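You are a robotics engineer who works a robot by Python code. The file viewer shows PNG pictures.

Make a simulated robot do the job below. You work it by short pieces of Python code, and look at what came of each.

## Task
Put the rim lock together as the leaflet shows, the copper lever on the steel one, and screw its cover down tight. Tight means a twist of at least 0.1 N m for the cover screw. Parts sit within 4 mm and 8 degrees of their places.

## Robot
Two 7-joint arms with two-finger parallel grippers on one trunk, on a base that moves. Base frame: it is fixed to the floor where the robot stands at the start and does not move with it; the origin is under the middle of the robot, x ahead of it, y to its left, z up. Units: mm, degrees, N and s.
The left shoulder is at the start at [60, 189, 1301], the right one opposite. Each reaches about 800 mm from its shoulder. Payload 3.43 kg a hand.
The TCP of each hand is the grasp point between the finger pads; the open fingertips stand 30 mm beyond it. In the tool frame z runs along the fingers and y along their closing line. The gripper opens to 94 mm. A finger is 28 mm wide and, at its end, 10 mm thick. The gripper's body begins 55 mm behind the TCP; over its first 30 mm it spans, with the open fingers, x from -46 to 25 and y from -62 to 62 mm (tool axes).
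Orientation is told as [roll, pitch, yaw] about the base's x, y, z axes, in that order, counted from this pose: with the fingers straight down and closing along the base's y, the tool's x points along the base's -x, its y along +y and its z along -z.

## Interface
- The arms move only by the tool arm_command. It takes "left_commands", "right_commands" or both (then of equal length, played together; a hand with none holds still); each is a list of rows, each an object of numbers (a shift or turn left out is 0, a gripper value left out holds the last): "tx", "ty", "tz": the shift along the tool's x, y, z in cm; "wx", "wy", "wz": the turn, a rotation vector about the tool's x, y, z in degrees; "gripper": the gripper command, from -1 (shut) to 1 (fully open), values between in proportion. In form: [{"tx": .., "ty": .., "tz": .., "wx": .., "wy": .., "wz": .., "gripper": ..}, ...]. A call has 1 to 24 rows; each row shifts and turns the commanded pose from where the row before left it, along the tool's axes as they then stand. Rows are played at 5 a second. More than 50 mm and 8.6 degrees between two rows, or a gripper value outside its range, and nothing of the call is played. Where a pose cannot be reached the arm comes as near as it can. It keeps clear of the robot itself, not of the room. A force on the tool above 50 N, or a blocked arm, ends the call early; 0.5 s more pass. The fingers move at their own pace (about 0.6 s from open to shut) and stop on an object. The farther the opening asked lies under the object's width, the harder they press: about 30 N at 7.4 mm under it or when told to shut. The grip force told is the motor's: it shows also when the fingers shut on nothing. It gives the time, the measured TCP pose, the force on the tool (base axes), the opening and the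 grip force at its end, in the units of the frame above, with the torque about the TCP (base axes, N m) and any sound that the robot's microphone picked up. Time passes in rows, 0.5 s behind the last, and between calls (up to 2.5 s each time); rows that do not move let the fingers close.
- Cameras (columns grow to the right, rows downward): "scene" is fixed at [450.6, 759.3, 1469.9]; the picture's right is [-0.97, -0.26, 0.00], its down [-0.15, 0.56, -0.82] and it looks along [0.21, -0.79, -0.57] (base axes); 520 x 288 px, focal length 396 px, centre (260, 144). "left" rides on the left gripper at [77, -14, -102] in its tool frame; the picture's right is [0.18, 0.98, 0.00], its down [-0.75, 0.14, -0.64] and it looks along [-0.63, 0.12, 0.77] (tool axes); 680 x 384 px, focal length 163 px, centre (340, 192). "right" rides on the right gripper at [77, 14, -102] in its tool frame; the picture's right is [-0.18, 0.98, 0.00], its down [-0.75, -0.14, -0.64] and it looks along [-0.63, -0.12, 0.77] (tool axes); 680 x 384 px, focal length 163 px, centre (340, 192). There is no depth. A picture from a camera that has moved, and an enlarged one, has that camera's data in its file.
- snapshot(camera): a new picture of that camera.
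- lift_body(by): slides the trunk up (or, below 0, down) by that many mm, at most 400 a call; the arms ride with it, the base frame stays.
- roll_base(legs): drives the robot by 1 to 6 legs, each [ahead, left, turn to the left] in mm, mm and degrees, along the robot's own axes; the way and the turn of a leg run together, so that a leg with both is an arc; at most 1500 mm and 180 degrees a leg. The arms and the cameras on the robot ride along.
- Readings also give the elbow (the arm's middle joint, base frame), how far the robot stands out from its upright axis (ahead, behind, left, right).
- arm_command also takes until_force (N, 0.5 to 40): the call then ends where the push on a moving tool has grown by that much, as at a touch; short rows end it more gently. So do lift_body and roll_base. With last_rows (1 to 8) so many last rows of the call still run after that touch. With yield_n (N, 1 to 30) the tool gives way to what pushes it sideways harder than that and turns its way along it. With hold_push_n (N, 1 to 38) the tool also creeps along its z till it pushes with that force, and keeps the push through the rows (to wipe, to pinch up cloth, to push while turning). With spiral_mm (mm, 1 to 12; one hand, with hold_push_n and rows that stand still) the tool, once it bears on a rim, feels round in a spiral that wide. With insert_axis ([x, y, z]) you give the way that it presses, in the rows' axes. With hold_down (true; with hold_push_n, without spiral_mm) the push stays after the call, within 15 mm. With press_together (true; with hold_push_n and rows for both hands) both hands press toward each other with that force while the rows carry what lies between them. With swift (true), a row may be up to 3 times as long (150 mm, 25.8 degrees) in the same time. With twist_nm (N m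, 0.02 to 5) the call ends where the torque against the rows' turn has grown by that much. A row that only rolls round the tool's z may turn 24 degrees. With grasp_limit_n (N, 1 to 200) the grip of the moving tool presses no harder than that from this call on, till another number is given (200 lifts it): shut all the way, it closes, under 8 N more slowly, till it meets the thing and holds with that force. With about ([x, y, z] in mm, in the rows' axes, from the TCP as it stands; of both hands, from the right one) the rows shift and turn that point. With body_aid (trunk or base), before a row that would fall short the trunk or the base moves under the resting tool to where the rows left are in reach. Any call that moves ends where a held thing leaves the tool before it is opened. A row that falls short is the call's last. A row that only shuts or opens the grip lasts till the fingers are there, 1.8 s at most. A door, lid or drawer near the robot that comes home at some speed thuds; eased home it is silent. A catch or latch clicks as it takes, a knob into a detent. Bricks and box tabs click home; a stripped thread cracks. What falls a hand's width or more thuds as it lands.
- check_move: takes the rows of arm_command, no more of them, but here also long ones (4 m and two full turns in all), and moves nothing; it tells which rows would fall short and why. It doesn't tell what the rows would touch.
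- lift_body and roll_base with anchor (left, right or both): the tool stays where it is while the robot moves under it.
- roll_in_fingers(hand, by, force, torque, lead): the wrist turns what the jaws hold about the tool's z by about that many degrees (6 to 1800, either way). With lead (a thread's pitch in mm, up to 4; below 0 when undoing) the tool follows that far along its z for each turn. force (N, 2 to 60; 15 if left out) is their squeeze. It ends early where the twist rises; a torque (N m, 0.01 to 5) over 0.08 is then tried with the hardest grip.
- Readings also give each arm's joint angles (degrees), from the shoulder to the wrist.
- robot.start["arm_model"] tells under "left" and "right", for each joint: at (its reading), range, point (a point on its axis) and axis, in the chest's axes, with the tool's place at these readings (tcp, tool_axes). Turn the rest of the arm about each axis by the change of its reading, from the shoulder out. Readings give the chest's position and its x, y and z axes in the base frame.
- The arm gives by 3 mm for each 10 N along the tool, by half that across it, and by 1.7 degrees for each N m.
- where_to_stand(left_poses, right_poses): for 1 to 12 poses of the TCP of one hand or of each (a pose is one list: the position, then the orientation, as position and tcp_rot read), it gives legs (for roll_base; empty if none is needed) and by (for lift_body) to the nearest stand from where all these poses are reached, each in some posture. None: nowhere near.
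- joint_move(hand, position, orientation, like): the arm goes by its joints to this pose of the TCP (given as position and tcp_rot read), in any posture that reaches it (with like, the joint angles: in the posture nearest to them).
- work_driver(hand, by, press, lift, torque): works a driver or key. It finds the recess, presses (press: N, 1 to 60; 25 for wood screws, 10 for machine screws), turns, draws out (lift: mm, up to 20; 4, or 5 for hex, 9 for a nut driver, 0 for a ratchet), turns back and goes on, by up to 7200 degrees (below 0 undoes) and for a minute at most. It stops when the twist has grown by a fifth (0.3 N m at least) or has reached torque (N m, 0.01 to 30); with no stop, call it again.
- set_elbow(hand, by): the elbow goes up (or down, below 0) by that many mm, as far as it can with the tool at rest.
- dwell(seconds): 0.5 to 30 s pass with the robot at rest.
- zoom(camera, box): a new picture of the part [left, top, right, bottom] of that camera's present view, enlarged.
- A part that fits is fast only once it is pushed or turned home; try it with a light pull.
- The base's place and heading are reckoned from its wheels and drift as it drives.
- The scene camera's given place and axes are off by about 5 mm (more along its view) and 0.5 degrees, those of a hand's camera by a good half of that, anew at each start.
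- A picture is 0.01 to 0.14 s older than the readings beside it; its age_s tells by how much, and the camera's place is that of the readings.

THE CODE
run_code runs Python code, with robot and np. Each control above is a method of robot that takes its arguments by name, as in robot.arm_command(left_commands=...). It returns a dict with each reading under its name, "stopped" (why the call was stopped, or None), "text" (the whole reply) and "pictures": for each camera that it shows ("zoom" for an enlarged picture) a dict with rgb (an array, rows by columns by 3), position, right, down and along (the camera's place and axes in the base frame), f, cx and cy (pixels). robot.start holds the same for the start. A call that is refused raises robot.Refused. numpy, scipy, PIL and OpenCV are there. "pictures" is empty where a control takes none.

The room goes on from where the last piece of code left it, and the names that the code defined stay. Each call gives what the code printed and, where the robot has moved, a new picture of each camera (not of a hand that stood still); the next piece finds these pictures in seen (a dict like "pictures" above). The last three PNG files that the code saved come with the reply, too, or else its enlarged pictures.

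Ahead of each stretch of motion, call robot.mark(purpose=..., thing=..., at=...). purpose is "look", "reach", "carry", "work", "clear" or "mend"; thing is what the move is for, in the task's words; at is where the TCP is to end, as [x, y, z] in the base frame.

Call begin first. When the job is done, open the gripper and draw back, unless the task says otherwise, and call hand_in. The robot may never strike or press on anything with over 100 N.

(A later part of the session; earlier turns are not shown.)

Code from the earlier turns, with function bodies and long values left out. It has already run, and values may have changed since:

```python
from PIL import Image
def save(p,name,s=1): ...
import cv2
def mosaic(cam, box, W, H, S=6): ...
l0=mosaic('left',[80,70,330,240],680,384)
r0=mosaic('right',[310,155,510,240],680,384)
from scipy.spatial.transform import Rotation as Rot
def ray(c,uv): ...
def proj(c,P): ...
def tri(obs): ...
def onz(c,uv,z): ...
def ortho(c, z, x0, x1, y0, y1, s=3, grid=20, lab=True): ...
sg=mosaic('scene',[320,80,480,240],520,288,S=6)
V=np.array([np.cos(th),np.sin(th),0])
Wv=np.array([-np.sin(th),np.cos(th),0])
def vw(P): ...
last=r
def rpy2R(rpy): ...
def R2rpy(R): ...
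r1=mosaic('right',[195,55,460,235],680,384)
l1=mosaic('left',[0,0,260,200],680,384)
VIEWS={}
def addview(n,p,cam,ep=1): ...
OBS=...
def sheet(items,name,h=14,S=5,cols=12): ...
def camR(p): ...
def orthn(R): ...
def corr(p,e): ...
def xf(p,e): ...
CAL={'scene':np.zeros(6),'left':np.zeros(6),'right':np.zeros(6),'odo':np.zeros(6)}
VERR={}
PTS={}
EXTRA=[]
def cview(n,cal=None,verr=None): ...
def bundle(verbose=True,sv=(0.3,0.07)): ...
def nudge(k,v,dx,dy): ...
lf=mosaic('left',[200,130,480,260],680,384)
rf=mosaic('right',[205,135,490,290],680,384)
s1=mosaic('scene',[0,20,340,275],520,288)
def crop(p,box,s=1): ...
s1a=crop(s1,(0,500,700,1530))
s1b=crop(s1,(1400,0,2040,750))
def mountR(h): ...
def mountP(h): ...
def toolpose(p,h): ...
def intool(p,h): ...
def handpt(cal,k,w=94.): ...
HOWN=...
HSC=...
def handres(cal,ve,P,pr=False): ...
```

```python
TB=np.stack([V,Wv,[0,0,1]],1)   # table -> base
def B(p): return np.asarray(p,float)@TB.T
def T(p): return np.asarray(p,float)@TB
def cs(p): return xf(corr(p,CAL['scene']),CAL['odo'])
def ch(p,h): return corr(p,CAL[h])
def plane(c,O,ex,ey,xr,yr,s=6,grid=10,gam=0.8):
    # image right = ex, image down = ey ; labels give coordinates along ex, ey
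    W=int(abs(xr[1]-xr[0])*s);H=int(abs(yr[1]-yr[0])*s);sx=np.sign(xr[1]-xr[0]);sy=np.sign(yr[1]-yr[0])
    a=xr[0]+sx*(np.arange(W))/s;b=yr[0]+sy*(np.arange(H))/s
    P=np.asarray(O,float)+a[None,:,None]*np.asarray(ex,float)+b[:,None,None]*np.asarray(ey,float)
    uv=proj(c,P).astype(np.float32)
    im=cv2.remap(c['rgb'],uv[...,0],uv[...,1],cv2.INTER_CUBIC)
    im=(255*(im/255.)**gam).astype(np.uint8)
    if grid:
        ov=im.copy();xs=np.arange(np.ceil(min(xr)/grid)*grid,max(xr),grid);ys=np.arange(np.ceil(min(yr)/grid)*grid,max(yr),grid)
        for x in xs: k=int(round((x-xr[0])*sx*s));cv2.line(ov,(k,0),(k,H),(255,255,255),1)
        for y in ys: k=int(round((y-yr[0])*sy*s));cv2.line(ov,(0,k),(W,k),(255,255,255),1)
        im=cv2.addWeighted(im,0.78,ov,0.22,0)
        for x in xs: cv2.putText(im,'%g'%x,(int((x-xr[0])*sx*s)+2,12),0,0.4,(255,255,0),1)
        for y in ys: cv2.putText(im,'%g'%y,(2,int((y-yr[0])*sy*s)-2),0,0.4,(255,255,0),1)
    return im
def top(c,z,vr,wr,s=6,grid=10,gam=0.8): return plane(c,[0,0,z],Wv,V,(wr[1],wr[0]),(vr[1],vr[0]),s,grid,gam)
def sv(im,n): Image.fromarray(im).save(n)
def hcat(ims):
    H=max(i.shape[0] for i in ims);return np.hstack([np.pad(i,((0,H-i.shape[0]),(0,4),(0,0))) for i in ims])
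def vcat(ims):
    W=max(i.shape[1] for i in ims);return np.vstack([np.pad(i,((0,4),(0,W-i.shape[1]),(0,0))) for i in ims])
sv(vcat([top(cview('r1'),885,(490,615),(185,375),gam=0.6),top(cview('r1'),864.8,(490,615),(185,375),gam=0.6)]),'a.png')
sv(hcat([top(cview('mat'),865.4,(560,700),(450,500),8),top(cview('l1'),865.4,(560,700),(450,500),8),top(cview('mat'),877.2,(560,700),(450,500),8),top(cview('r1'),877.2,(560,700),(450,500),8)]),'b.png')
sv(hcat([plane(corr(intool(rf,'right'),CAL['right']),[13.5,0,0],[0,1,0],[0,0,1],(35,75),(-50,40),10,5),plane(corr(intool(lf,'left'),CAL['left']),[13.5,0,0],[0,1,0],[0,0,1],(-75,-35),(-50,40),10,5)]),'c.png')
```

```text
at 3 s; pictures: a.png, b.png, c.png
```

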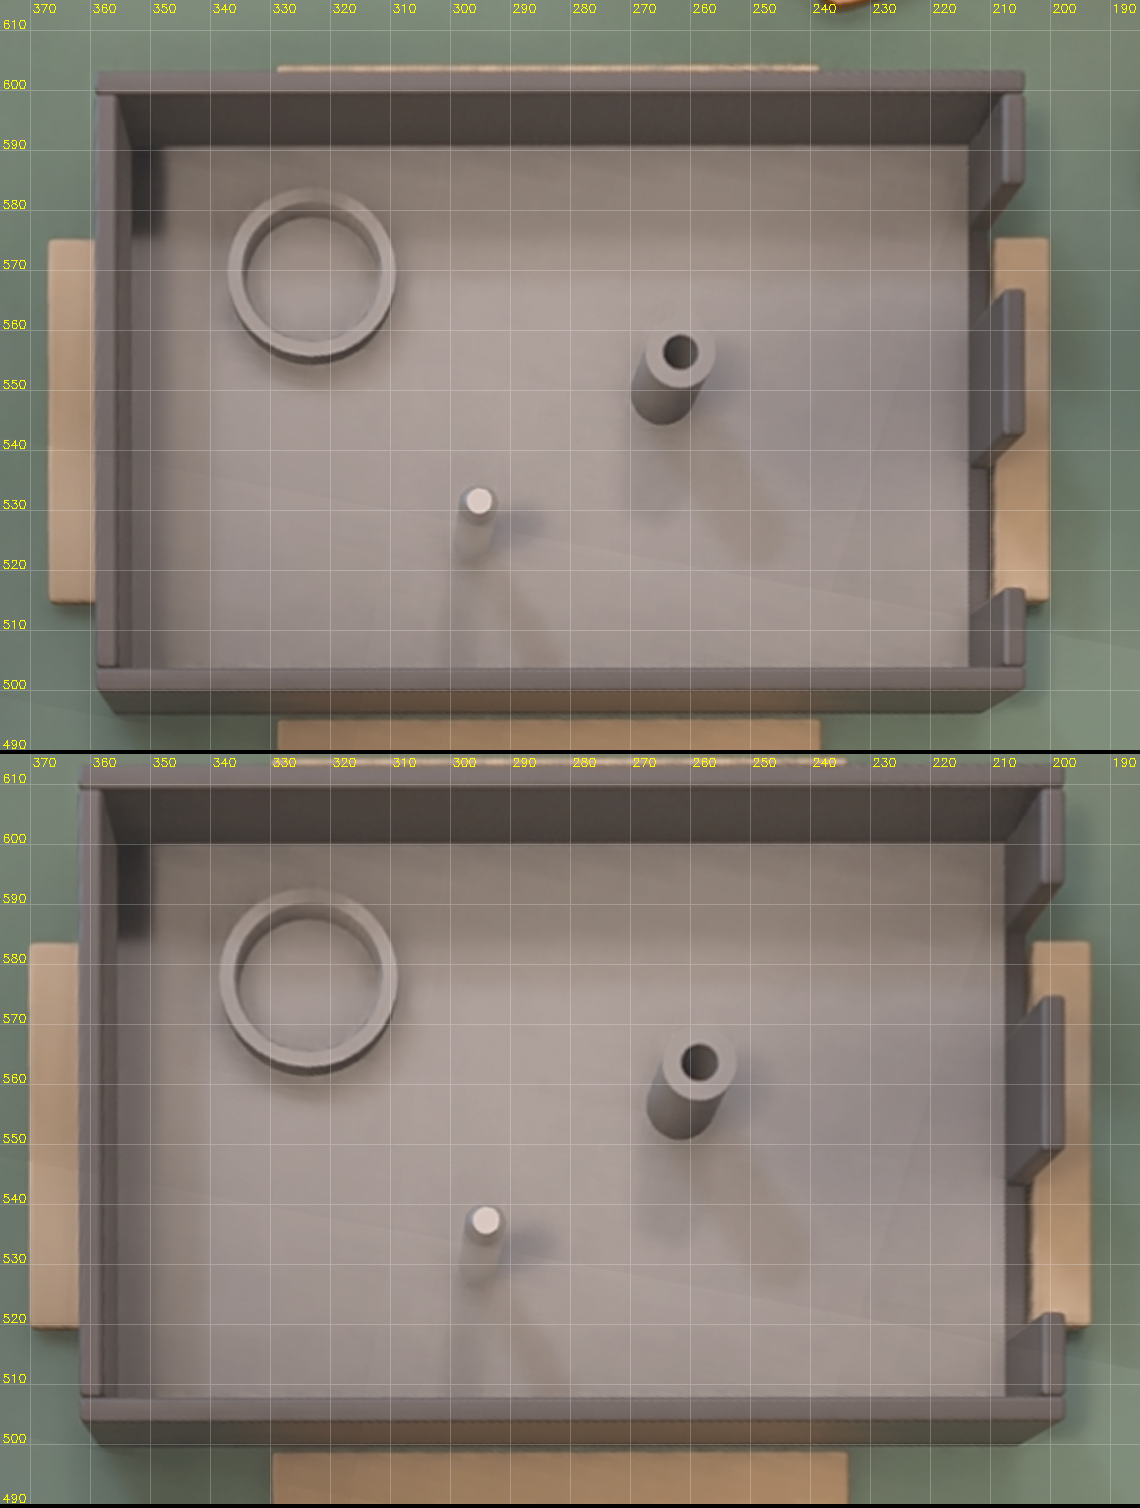

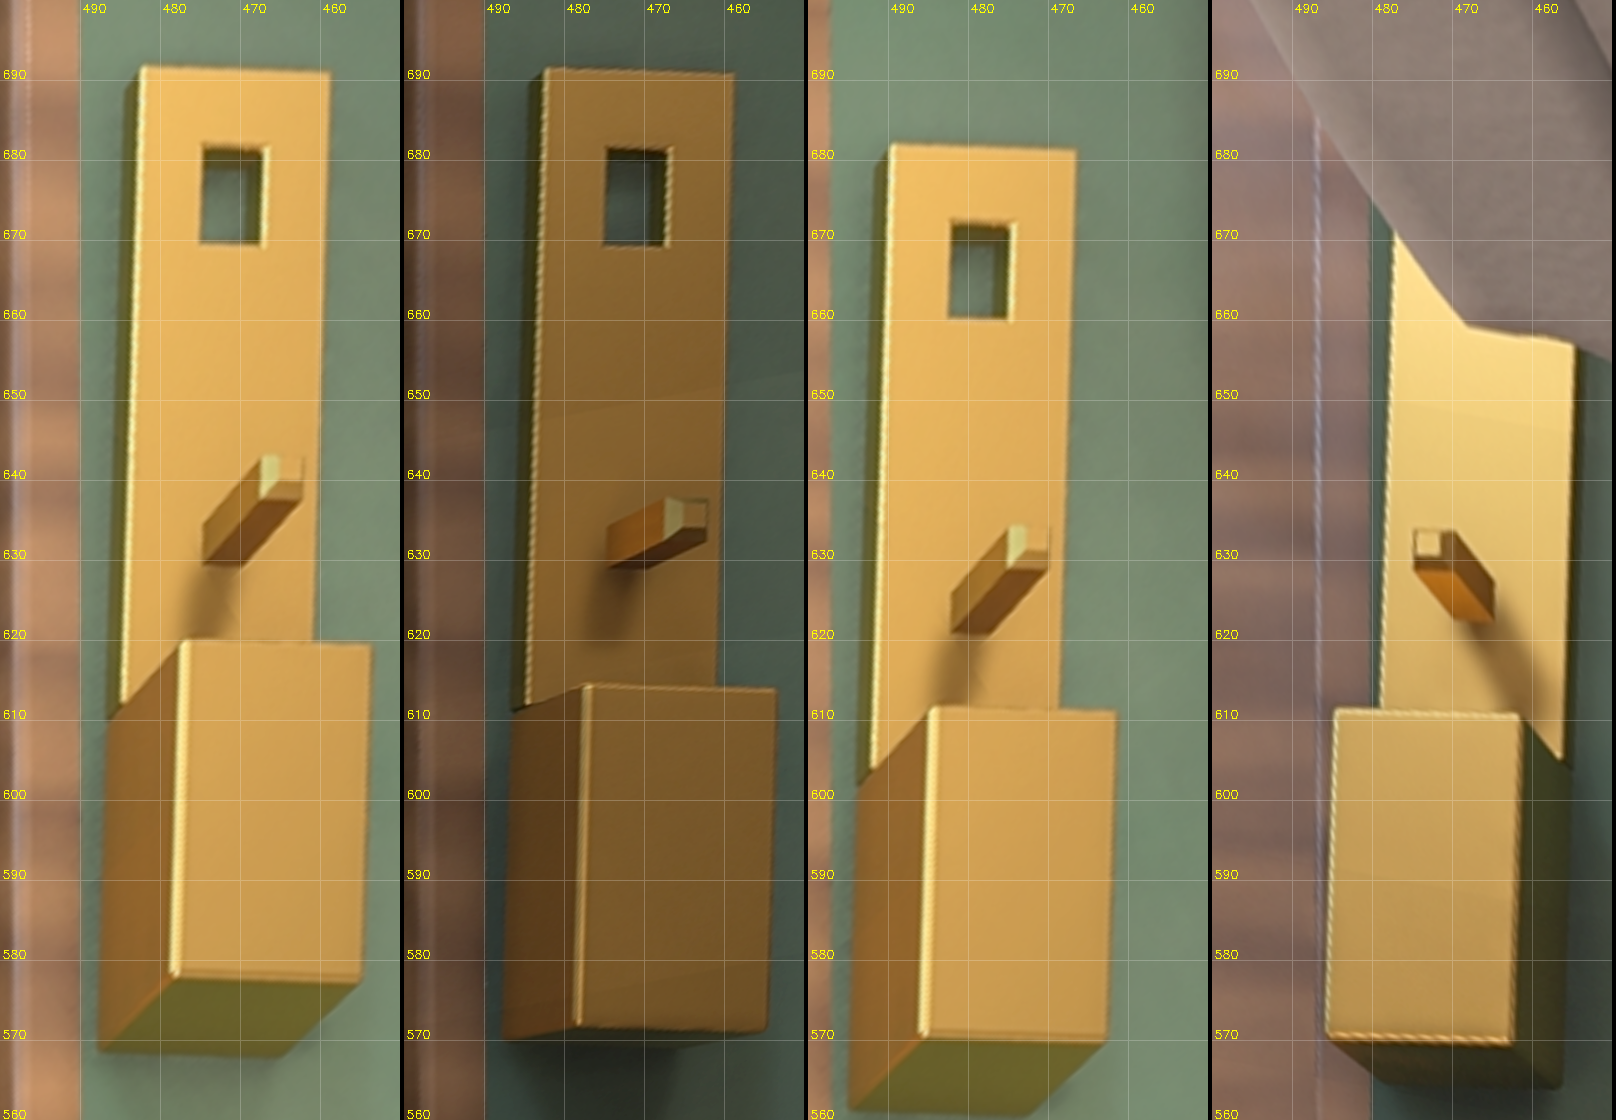

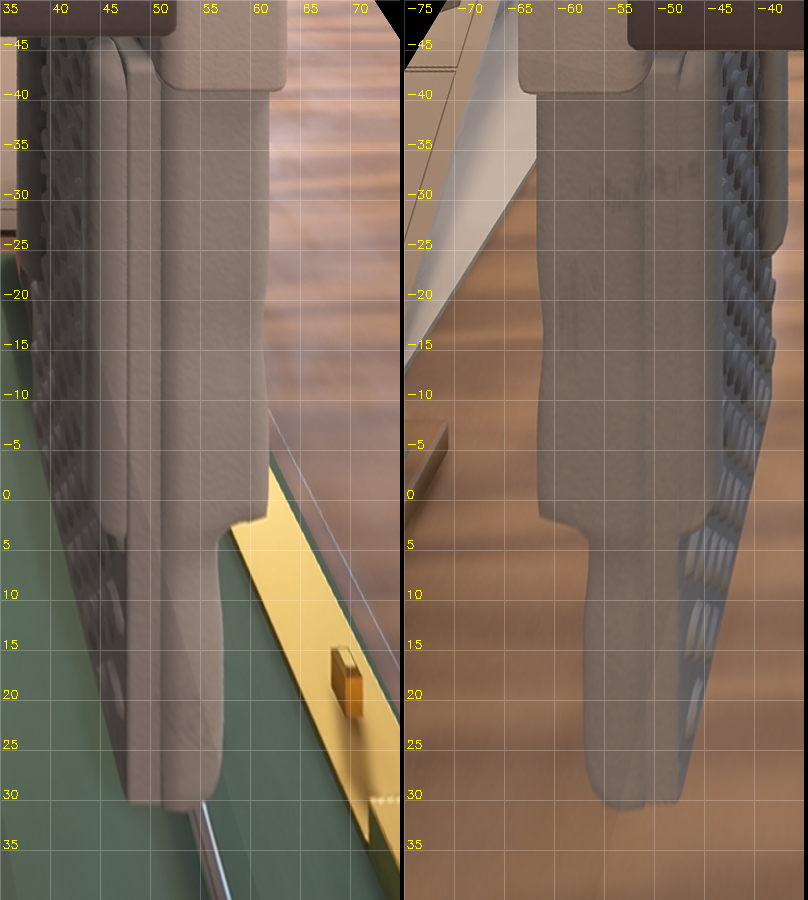

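```python
from scipy.spatial.transform import Slerp
CUR={'left':toolpose(l1,'left'),'right':toolpose(r1,'right')}
WID={'left':94.,'right':94.}
def Ry(a): return rpy2R([0,0,a-17.3])     # fingers down, yaw in the table frame
def tyaw(R): return (R2rpy(R)[2]+17.3+180)%360-180
def g(w): return float(np.clip(w/47.-1,-1,1))
def ease(n,a=0.25):
    t=(np.arange(n)+0.5)/n;v=np.minimum(1,np.minimum(t,1-t)/a);v=np.sin(v*np.pi/2);return np.cumsum(v)/v.sum()
def curve(pts,rad=30):
    pts=[np.asarray(p,float) for p in pts];out=[pts[0]]
    for a,b,c in zip(pts,pts[1:],pts[2:]):
        la,lc=np.linalg.norm(a-b),np.linalg.norm(c-b)
        p0=b+(a-b)/la*min(rad,la/2);p2=b+(c-b)/lc*min(rad,lc/2)
        for t in np.linspace(0,1,12): out.append((1-t)**2*p0+2*t*(1-t)*b+t*t*p2)
    out.append(pts[-1]);out=np.array(out);s=np.r_[0,np.cumsum(np.linalg.norm(np.diff(out,axis=0),axis=1)+1e-9)]
    return lambda u:np.array([np.interp(u*s[-1],s,out[:,k]) for k in range(3)])
def torows(h,poses,ws=None):
    p,R=CUR[h];rows=[]
    for i,(q,Q) in enumerate(poses):
        t=R.T@(q-p)/10;w=Rot.from_matrix(R.T@Q).as_rotvec(degrees=True)
        row=dict(zip(('tx','ty','tz','wx','wy','wz'),map(float,np.r_[t,w])))
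        if ws is not None and ws[i] is not None: row['gripper']=g(ws[i])
        rows.append(row);p,R=q,Q
    return rows
def plan(h,pts,n,yaw=None,dyaw=None,R=None,w=None,rad=30,rwin=(0,1),wwin=(0,0.7),a=0.25,ra=0.12,raw=False):
    p0,Q0=CUR[h];c=curve([p0]+[B(p) for p in pts],rad);u=ease(n,a)
    i0,i1=int(round(rwin[0]*n)),int(round(rwin[1]*n));ur=np.r_[np.zeros(i0),ease(i1-i0,ra),np.ones(n-i1)]
    if yaw is not None:
        y0=tyaw(Q0);d=(yaw-y0+180)%360-180
        if dyaw is not None and d*dyaw<0: d+=360*np.sign(dyaw)
        e=Rot.from_matrix(Q0@Ry(y0).T).as_rotvec()
        Rs=[Rot.from_rotvec(e*(1-t)).as_matrix()@Ry(y0+d*t) for t in ur]
    elif R is not None:
        e=Rot.from_matrix(R@Q0.T).as_rotvec();Rs=[Rot.from_rotvec(e*t).as_matrix()@Q0 for t in ur]
    else: Rs=[Q0]*n
    ws=[None]*n
    if w is not None: ws[min(n-1,int(wwin[0]*n))]=w
    poses=[(c(t),Q) for t,Q in zip(u,Rs)]
    return (poses,ws) if raw else torows(h,poses,ws)
def refresh(r=None):
    for h in CUR:
        p=(r or {}).get('pictures',{}).get(h) or robot.snapshot(camera=h)['pictures'][h]
        CUR[h]=toolpose(p,h)
def show(r,hs):
    print('t',r['time_s'],'stopped:',r['stopped'],[l for l in r['text'].split('\n') if not l.startswith(('left_','right_','time_s','trunk','robot x','stands','chest'))])
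    for h in hs: print(' ',h,'T',T(CUR[h][0]),'rpy',R2rpy(CUR[h][1])+[0,0,17.3],'read',T(r[h+'_position']),'F',T(r[h+'_force']),'M',T(r[h+'_moment']),'w',r[h+'_width'],'gf',r[h+'_grip_force'],'q',r[h+'_joint angles'])
def run(left=None,right=None,**kw):
    global last
    a={}
    if left is not None:a['left_commands']=left
    if right is not None:a['right_commands']=right
    last=robot.arm_command(**a,**kw);refresh(last);show(last,[k.split('_')[0] for k in a]);return last
def chk(left=None,right=None):
    a={}
    if left is not None:a['left_commands']=left
    if right is not None:a['right_commands']=right
    print(robot.check_move(**a)['text'])
Lr=plan('left',[(605,490,990),(605,473.1,935)],24,yaw=178.2,dyaw=-1,w=42,ra=0.1)
Rr=plan('right',[(590,30,1060)],24,yaw=-100,w=36)
chk(Lr,Rr)
chk(plan('left',[(605,490,990),(605,473.1,898)],24,yaw=178.2,dyaw=-1,ra=0.1))
def pose6(p,yaw): return [float(x) for x in np.r_[B(p),0,0,(yaw-17.3+180)%360-180]]
print(robot.where_to_stand(left_poses=[pose6((605,473,898),178.2),pose6((530,225,900),-90)])['text'])
print(robot.where_to_stand(right_poses=[pose6((735,275,892),-102),pose6((530,270,900),-90),pose6((697,358,905),-70),pose6((667,89,908),-90),pose6((597,130,895),81)])['text'])
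```

```text
every row is in reach
every row is in reach
legs: [[-75.0, -150.0, 0.0]]
by: -100.0
legs: [[0.0, 0.0, 15.0]]
by: -100.0
at 3 s; pictures: scene
```

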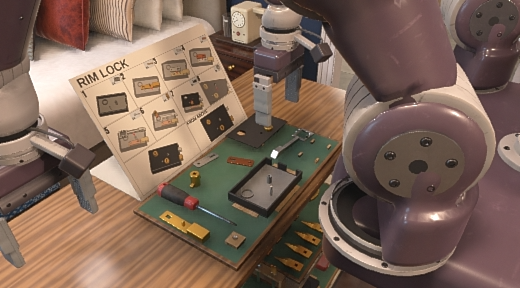

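```python
def chkto(h,seq):
    poses=[];p,R=CUR[h];y=tyaw(R)
    for q,yw in seq:
        for t in (0.25,0.5,0.75,1): poses.append((p+(B(q)-p)*t,Ry(y+(yw-y)*t)))
        p=B(q);y=yw
    return torows(h,poses)
chk(chkto('left',[((605,473,898),-181.8),((530,225,960),-90),((530,225,900),-90)]),chkto('right',[((590,30,1060),-100)]*3))
for q,yw in [((735,275,892),-102),((530,270,900),-90),((697,358,905),-70),((667,89,908),-90),((597,130,895),81),((660,218,892),17),((575,324,910),0)]:
    print(q,yw);chk(None,chkto('right',[(q,yw)]))
```

```text
every row is in reach
(735, 275, 892) -102
every row is in reach
(530, 270, 900) -90
every row is in reach
(697, 358, 905) -70
every row is in reach
(667, 89, 908) -90
every row is in reach
(597, 130, 895) 81
every row is in reach
(660, 218, 892) 17
every row is in reach
(575, 324, 910) 0
every row is in reach
at 3 s; pictures: scene
```

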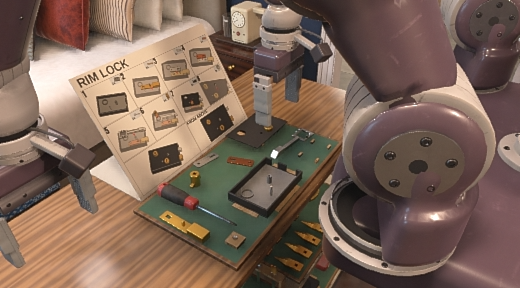

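```python
def mark(purpose,thing,p): robot.mark(purpose=purpose,thing=thing,at=[float(round(x,1)) for x in B(p)])
mark('reach','bolt',(605,473.1,898))
run(Lr,Rr)
l2=mosaic('left',[130,0,480,230],680,384)
s2=mosaic('scene',[110,100,345,275],520,288)
save(l2,'a.png');save(s2,'b.png')
```

```text
t 9.0 stopped: None ["left joints allow a turn about the tool's z of: [0.0, -340.0]", "right joints allow a turn about the tool's z of: [90.0, -240.0]"]
  left T [605.83 472.87 936.6 ] rpy [ -0.05   0.06 178.21] read [604.58 473.72 935.3 ] F [-0.46  0.48  0.1 ] M [-0.01 -0.01  0.  ] w 42.4 gf 0.2 q [-13.7, 50.7, 28.0, 88.7, 0.1, 12.4, -168.3]
  right T [ 589.6    28.34 1062.9 ] rpy [  0.06  -0.01 -99.68] read [ 589.11   28.06 1063.1 ] F [-0.79  0.17 -0.2 ] M [-0.01  0.02  0.  ] w 35.6 gf 0.0 q [24.1, 32.4, 22.6, 99.0, -0.3, 25.7, 75.8]
at 9 s; pictures: scene, right, left, b.png
```

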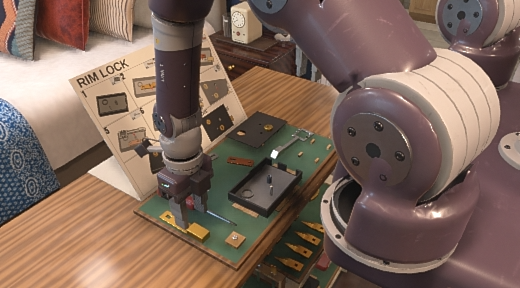

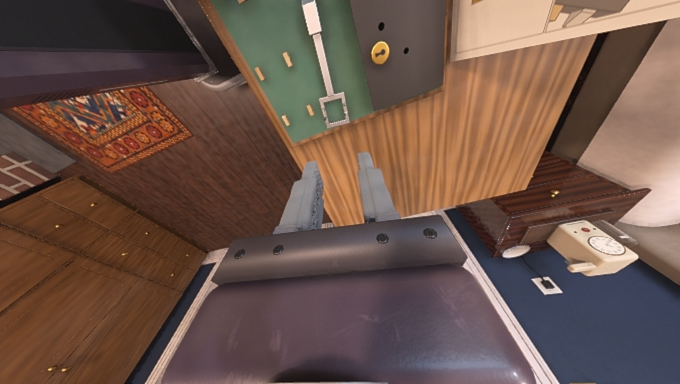

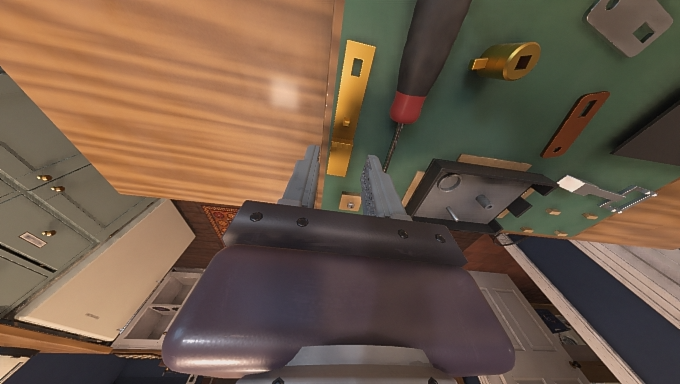

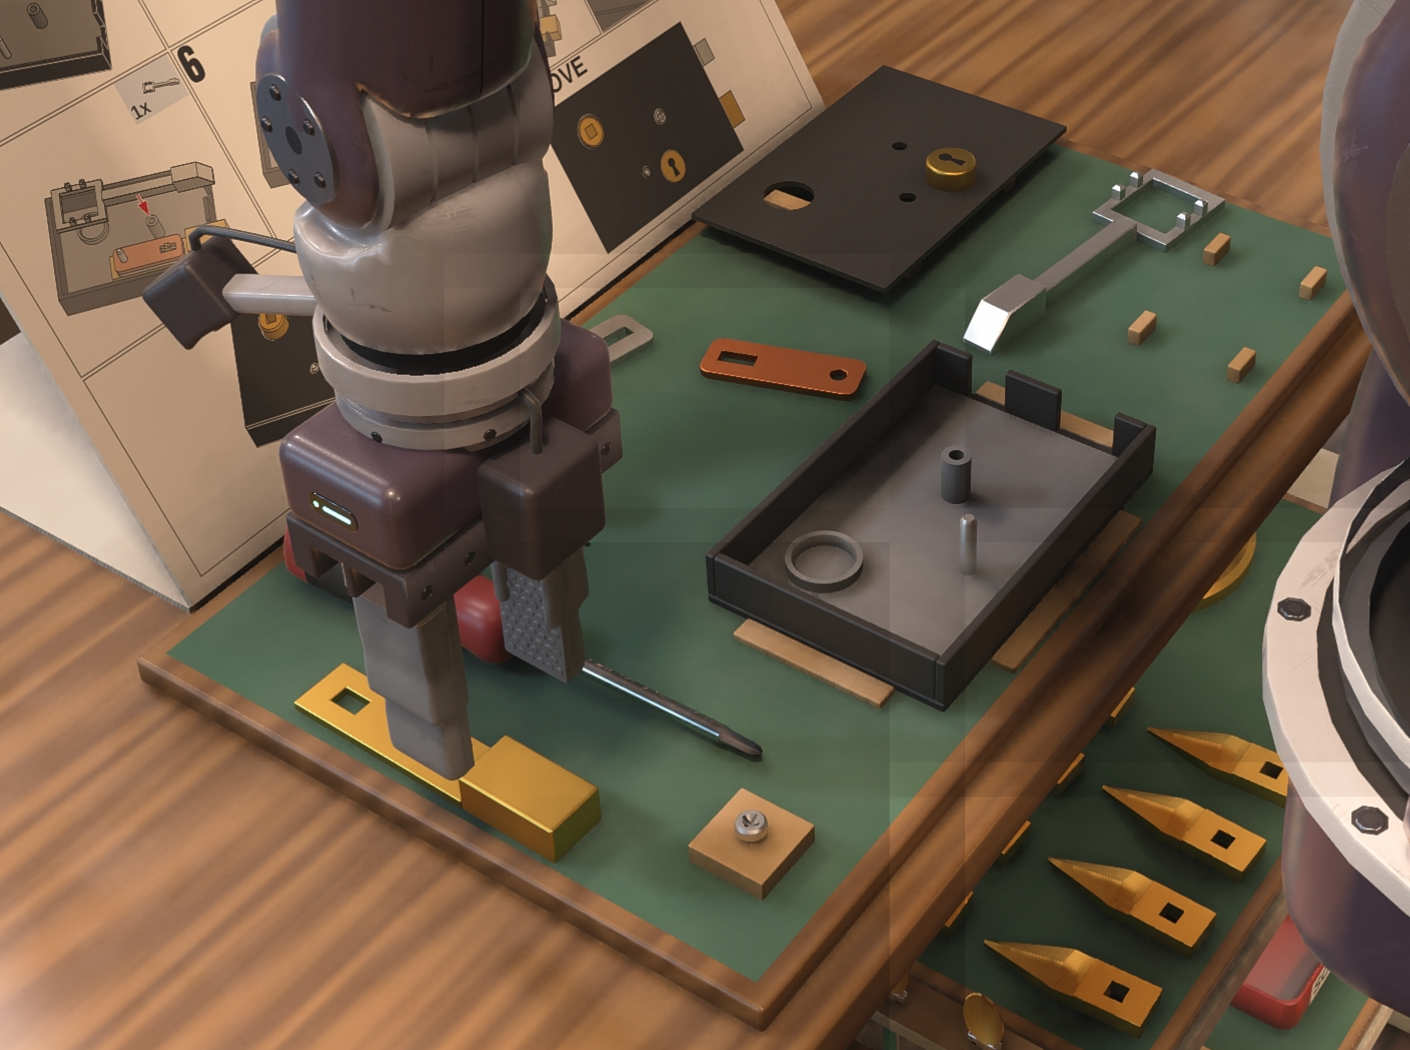

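```python
l2=mosaic('left',[300,0,680,245],680,384); r2=mosaic('right',[230,0,560,190],680,384)
addview('l2',l2,'left');addview('r2',r2,'right')
def cand(vn,skip=()):
    c=cview(vn);out=[]
    for k,P in PTS.items():
        if k in skip or k in GONE: continue
        uv=proj(c,P);H,W=c['rgb'].shape[:2]
        if (P-c['position'])@c['along']>0 and 8<uv[0]<W-8 and 8<uv[1]<H-8: out.append((k,uv.round(1)))
    return dict(out)
GONE=set()
CD={v:cand(v) for v in('l2','r2')}
sheet([(k+' '+v,VIEWS[v][0],uv) for v in CD for k,uv in CD[v].items()],'a.png',h=20,S=5,cols=8)
save(r2,'b.png')
```

```text
at 9 s; pictures: a.png, b.png
```

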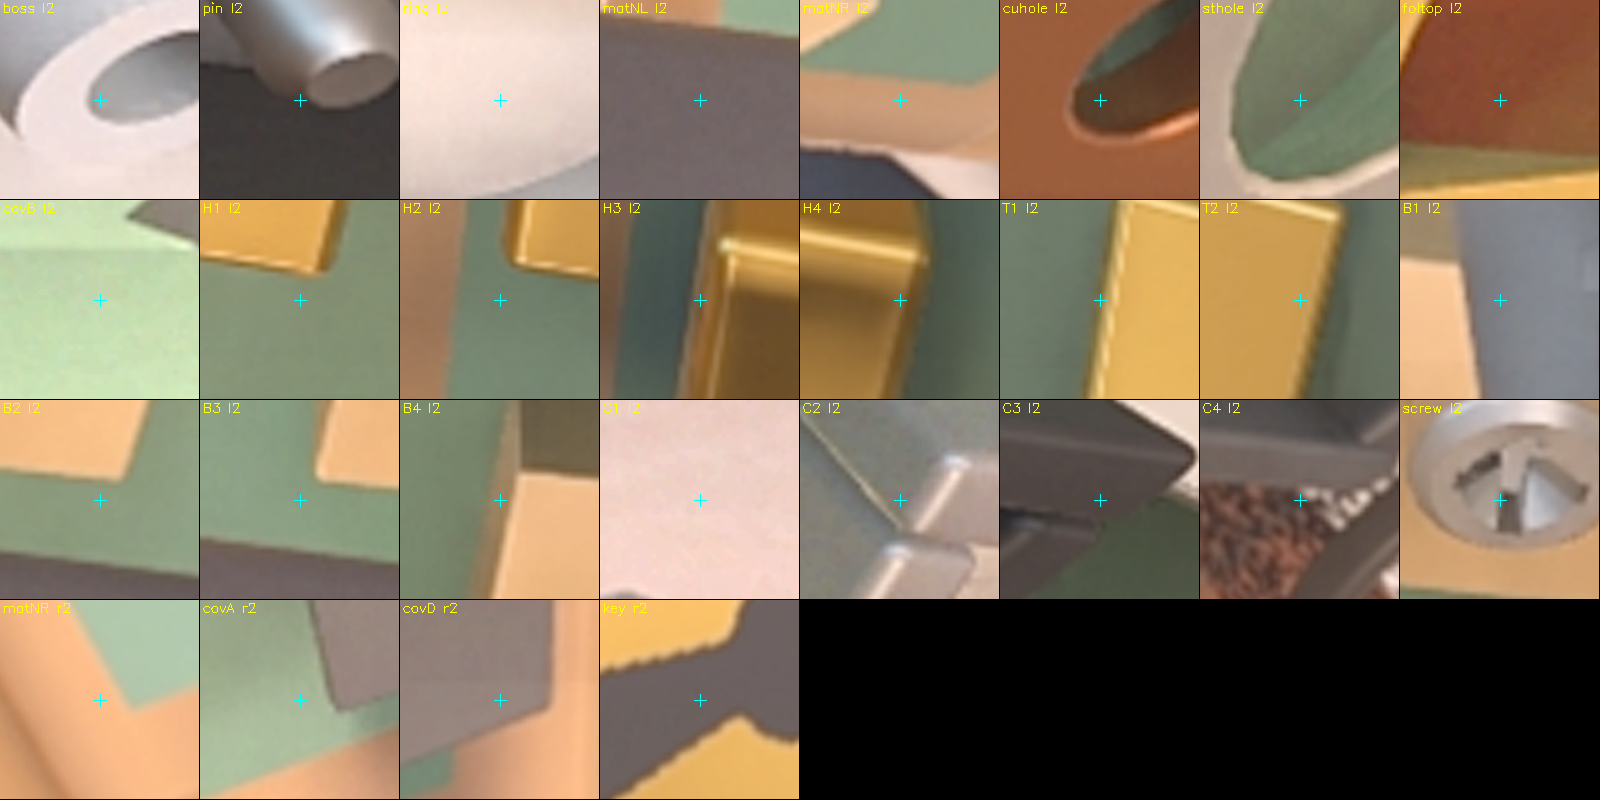

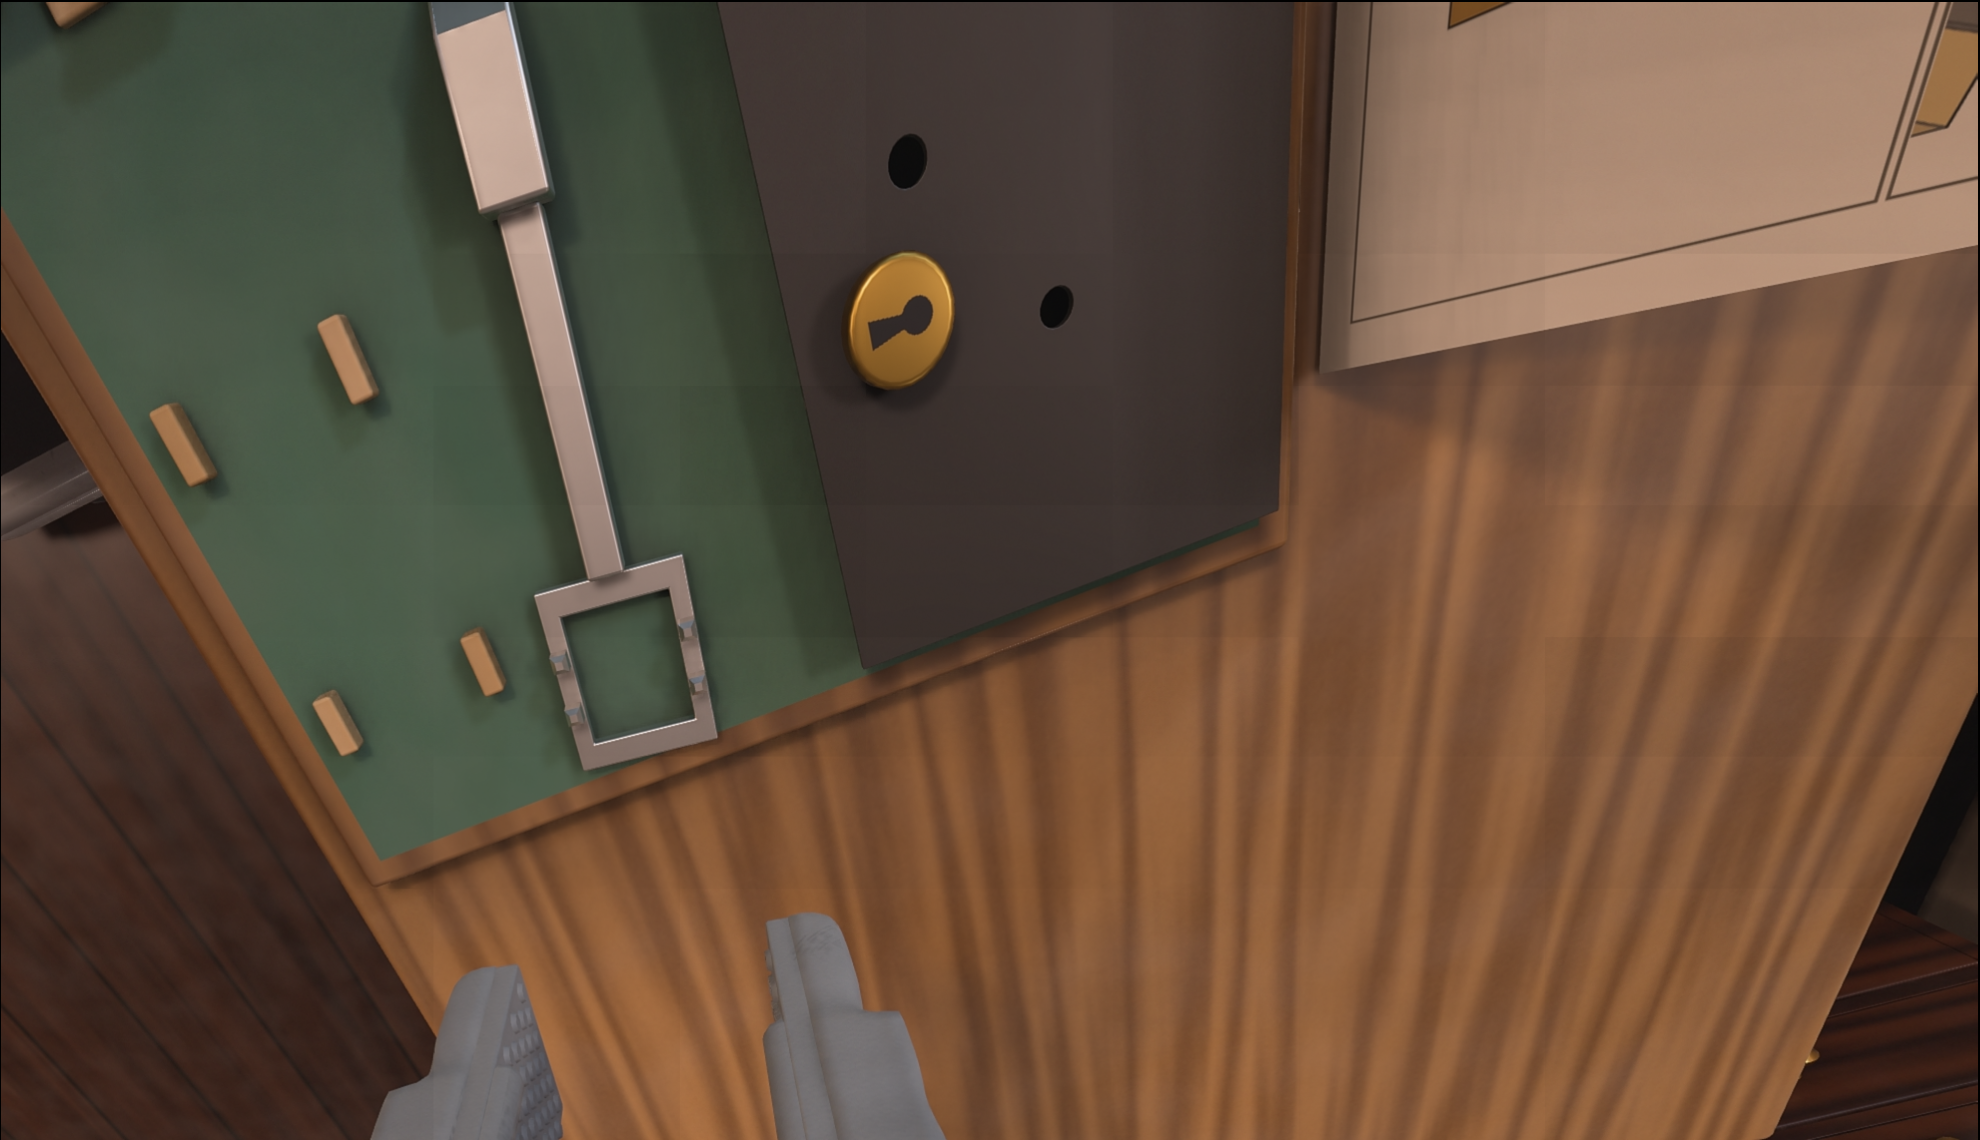

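```python
def take(vn,d,c=100,S=5):
    for k,t in d.items(): OBS[k][vn]=tuple(CD[vn][k]+(np.array(t)-c)/S)
take('l2',dict(pin=(152,81),matNR=(172,86),H1=(125,75),H2=(113,66),H3=(122,43),H4=(124,58),T1=(120,-5),T2=(142,13),B2=(123,81),B3=(116,80),B4=(118,72),C2=(150,55),C3=(197,55),screw=(116,84),boss=(155,78)))
take('r2',dict(matNR=(132,110),covA=(137,113),covD=(151,107),key=(138,78)))
OBS['covpin']=dict(r2=(907,161),mat=(787.5,197),l0=(491,668));OBS['covscr']=dict(r2=(1056,306),mat=(779.5,146),l0=(406,682))
OBS['FA']=dict(r2=(535,596),mat=(1046,243),r1=(315,590));OBS['FB']=dict(r2=(683,555),mat=(973,210),r1=(355,678));OBS['FC']=dict(r2=(717,738),mat=(1031,168),r1=(244,685));OBS['FD']=dict(r2=(584,769),mat=(1104,200),r1=(197,597))
HSC.append((s2,'l2',42.2,{'t++':(503,648),'t+-':(565,683)}))
HOWN.append((r2,'right',35.8,{'t-+':(517,965),'t++':(767,921)}))
bundle(False,sv=(0.5,0.06));_=handres(CAL,VERR,PTS,True)
for k in('H1','H2','H3','H4','T1','T2','pin','boss','matNL'):print(k,T(PTS[k]))
```

```text
scene [  2.98   3.66 -10.84  -0.24  -0.66  -0.39] +- [0.84 0.72 0.94 0.05 0.06 0.07]
left [-1.89  1.41 -3.54 -0.14  0.16 -0.01] +- [0.1  0.28 0.37 0.07 0.05 0.04]
right [ 0.18 -4.31 -1.5   0.08  0.06  0.09] +- [0.12 0.29 0.37 0.07 0.06 0.05]
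odo [-4.04 -5.92 -0.01 -0.   -0.    0.31] +- [0.73 0.7  0.1  0.01 0.01 0.07]
hand [ 24.14  39.27  21.56 -63.39  13.46   0.71] +- [0.22 0.13 0.08 0.38 0.12 0.1 ]
hand2 [  7.41  63.05 -48.31  30.01  -0.     0.  ] +- [0.14 0.54 0.52 0.3  1.   1.  ]
mat rms 0.75  []
leaf rms 0.67  []
l0 rms 0.93 [-0.23 -0.18  0.76  0.01  0.02 -0.01] [('key', [0.0, 2.6])]
r0 rms 1.16 [ 0.07 -0.02 -0.45 -0.01  0.03  0.03] []
r1 rms 0.80 [-0.22  1.14 -0.77 -0.02 -0.01 -0.08] []
l1 rms 0.61 [ 0.07  0.39  0.64 -0.06  0.08  0.02] []
l2 rms 0.58 [-0.02  0.35  0.76  0.   -0.01  0.05] []
r2 rms 0.38 [-0.15 -0.24  0.1   0.02 -0.01 -0.  ] []
left {'s-a': [-0.1, -0.2], 's-b': [0.2, 0.3], 's+b': [0.8, -0.0], 's+a': [0.2, 0.0], 't-+': [-1.1, 0.1], 't--': [-0.9, 10.6], 't++': [-1.2, -1.1], 't+-': [-0.2, -8.5]}
right {'s-a': [0.6, 0.0], 's-b': [-0.0, -0.8], 's+b': [-0.1, 0.8], 's+a': [-0.0, -0.1], 't-+': [-1.3, -1.3], 't--': [-0.1, -3.5], 't++': [0.8, 0.1], 't+-': [0.1, 5.3]}
right {'t-+': [1.1, -0.6], 't++': [-1.5, 1.0]}
l1 {'s+a': [-0.1, 0.3], 's+b': [-0.6, 0.0], 's-b': [-0.8, 0.1], 't-+': [2.1, 0.5], 't--': [1.0, 0.3], 't++': [-0.2, -1.4]}
r1 {'s+a': [0.1, 0.2], 's+b': [0.3, -0.1], 's-b': [-0.1, 0.6], 's-a': [0.4, -0.1], 't-+': [-1.4, 0.3], 't--': [0.5, -1.3], 'b+-': [-0.4, 0.1], 'b++': [0.1, 0.3]}
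l0 {'b+-': [0.3, -0.4], 'b++': [-0.1, 0.1]}
l2 {'t++': [1.4, 0.2], 't+-': [-0.2, -1.5]}
H1 [571.08 462.37 877.16]
H2 [571.5  485.16 877.22]
H3 [612.57 484.21 877.19]
H4 [612.   461.13 877.25]
T1 [692.57 481.99 865.68]
T2 [692.04 458.55 865.62]
pin [530.89 294.83 891.69]
boss [557.37 261.06 885.55]
matNL [488.7  487.15 861.67]
at 9 s; pictures: none, as the robot has not moved
```

```python
def grip(w,n=1): return [{'gripper':g(w)}]+[{} for _ in range(n-1)]
rows=plan('left',[(606,472.8,898.3)],5,a=0.4)+grip(0)
run(rows)
l3=mosaic('left',[270,0,440,200],680,384)
def toolview(p,h,z,xr,yr,s=8,grid=5,gam=0.8):
    c=corr(intool(p,h),CAL[h]);return plane(c,[0,0,z],[0,1,0],[1,0,0],yr,(xr[1],xr[0]),s,grid,gam)
zt=CUR['left'][0][2]
sv(hcat([toolview(l3,'left',zt-865.6,(-45,95),(-25,25)),toolview(l3,'left',zt-877.2,(-45,95),(-25,25))]),'a.png')
```

```text
t 10.8 stopped: None ["left joints allow a turn about the tool's z of: [0.0, -340.0]"]
  left T [607.16 473.46 899.17] rpy [ -0.02   0.09 178.19] read [605.26 472.88 897.4 ] F [-0.36 -0.53  0.3 ] M [-0.06 -0.06 -0.04] w 23.0 gf 30.1 q [-13.7, 57.5, 28.2, 83.5, -0.1, 10.8, -168.0]
at 11 s; pictures: scene, left, a.png
```

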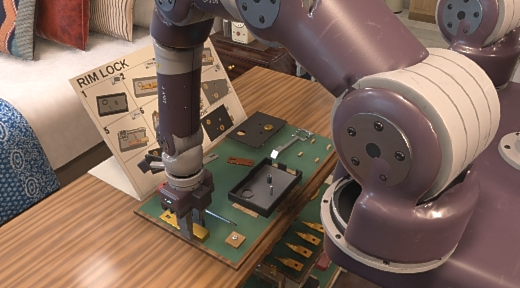

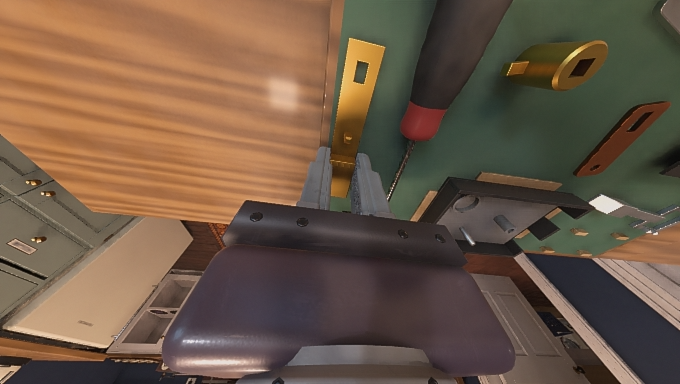

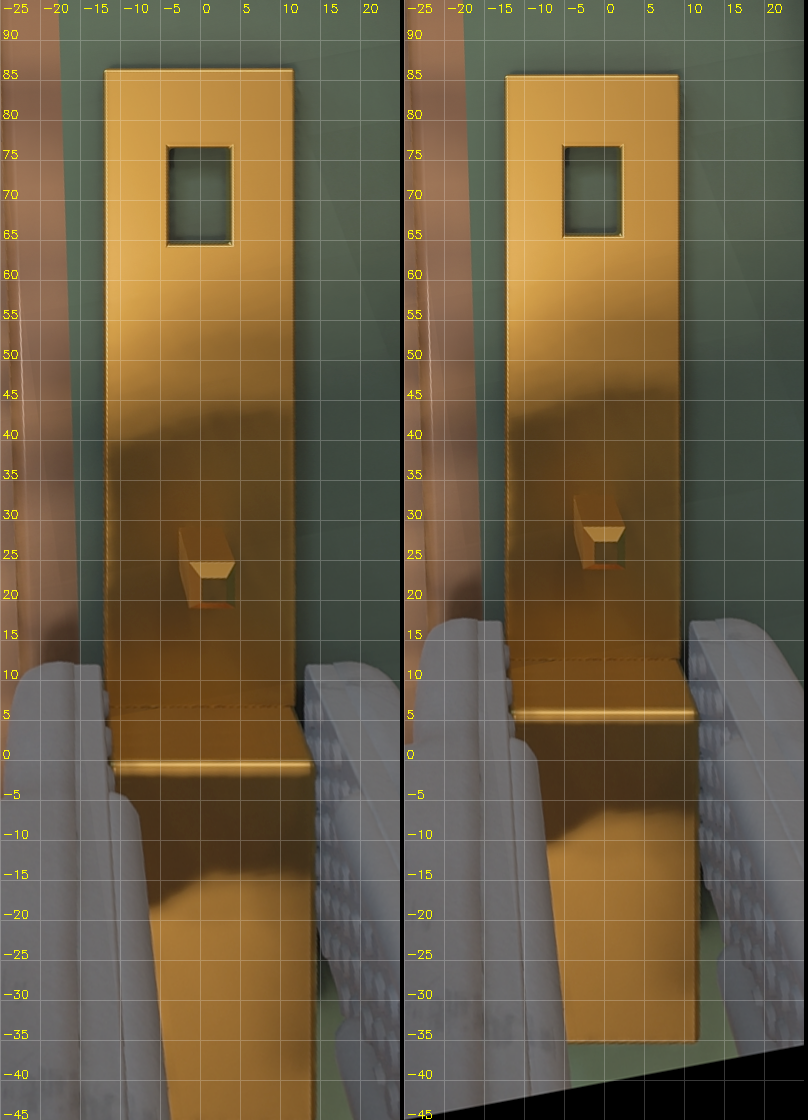

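```python
def apply_rows(pose,rows):
    p,R=pose
    for r_ in rows:
        p=p+R@np.array([r_.get(k,0) for k in('tx','ty','tz')])*10;R=R@Rot.from_rotvec([r_.get(k,0) for k in('wx','wy','wz')],degrees=True).as_matrix()
    return p,R
MEAS={}
def measure(r,h):
    p=r.get('pictures',{}).get(h) or robot.snapshot(camera=h)['pictures'][h]
    t,R=toolpose(p,h);MEAS[h]=((t+np.array(r[h+'_position']))/2,R);return MEAS[h]
def show(r,hs):
    print('t',r['time_s'],'stopped:',r['stopped'],[l for l in r['text'].split('\n') if not l.startswith(('left_','right_','time_s','trunk','robot x','stands','chest'))])
    for h in hs: print(' ',h,'CUR',T(CUR[h][0]),'meas',T(MEAS[h][0]),'rpy',R2rpy(MEAS[h][1])+[0,0,17.3],'F',T(r[h+'_force']),'M',T(r[h+'_moment']),'w',r[h+'_width'],'gf',r[h+'_grip_force'],'q',r[h+'_joint angles'])
def run(left=None,right=None,**kw):
    global last
    a={}
    if left is not None:a['left']=left
    if right is not None:a['right']=right
    last=robot.arm_command(**{k+'_commands':v for k,v in a.items()},**kw)
    for h,rows in a.items():
        p,R=apply_rows(CUR[h],rows);m,Rm=measure(last,h)
        if last['stopped'] or np.linalg.norm(m-p)>2.5: CUR[h]=(m,Rm)
        else: CUR[h]=(p+0.3*(m-p),orthn(R+Rm))
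    show(last,list(a));return last
CUR['left']=(B((606,472.9,898.2)),CUR['left'][1]);CUR['right']=(B((589.3,28.2,1063)),CUR['right'][1])
GONE|={'H1','H2','H3','H4','T1','T2'}
mark('carry','bolt',(530.9,224.3,902))
rows=plan('left',[(606,472.9,965),(531,235,965),(530.9,224.3,935)],16,yaw=-90,rad=45,rwin=(0.12,0.95))
run(rows)
l4=mosaic('left',[190,0,540,210],680,384)
zt=CUR['left'][0][2]
sv(hcat([toolview(l4,'left',32.7,(-45,95),(-35,35)),toolview(l4,'left',zt-891.7,(-45,95),(-35,35)),toolview(l4,'left',zt-885,(-45,95),(-35,35))]),'a.png')
s4=mosaic('scene',[220,140,310,220],520,288);save(s4,'b.png',2)
```

```text
t 14.4 stopped: None ["left joints allow a turn about the tool's z of: [130.0, -210.0]"]
  left CUR [530.54 224.47 934.68] meas [529.71 224.87 933.92] rpy [ -0.1    0.25 -89.9 ] F [-0.32 -0.31 -1.5 ] M [-0.02  0.02  0.01] w 23.0 gf 29.7 q [-49.1, 60.0, 21.2, 73.3, -0.1, 25.4, -40.7]
at 14 s; pictures: scene, left, a.png, b.png
```

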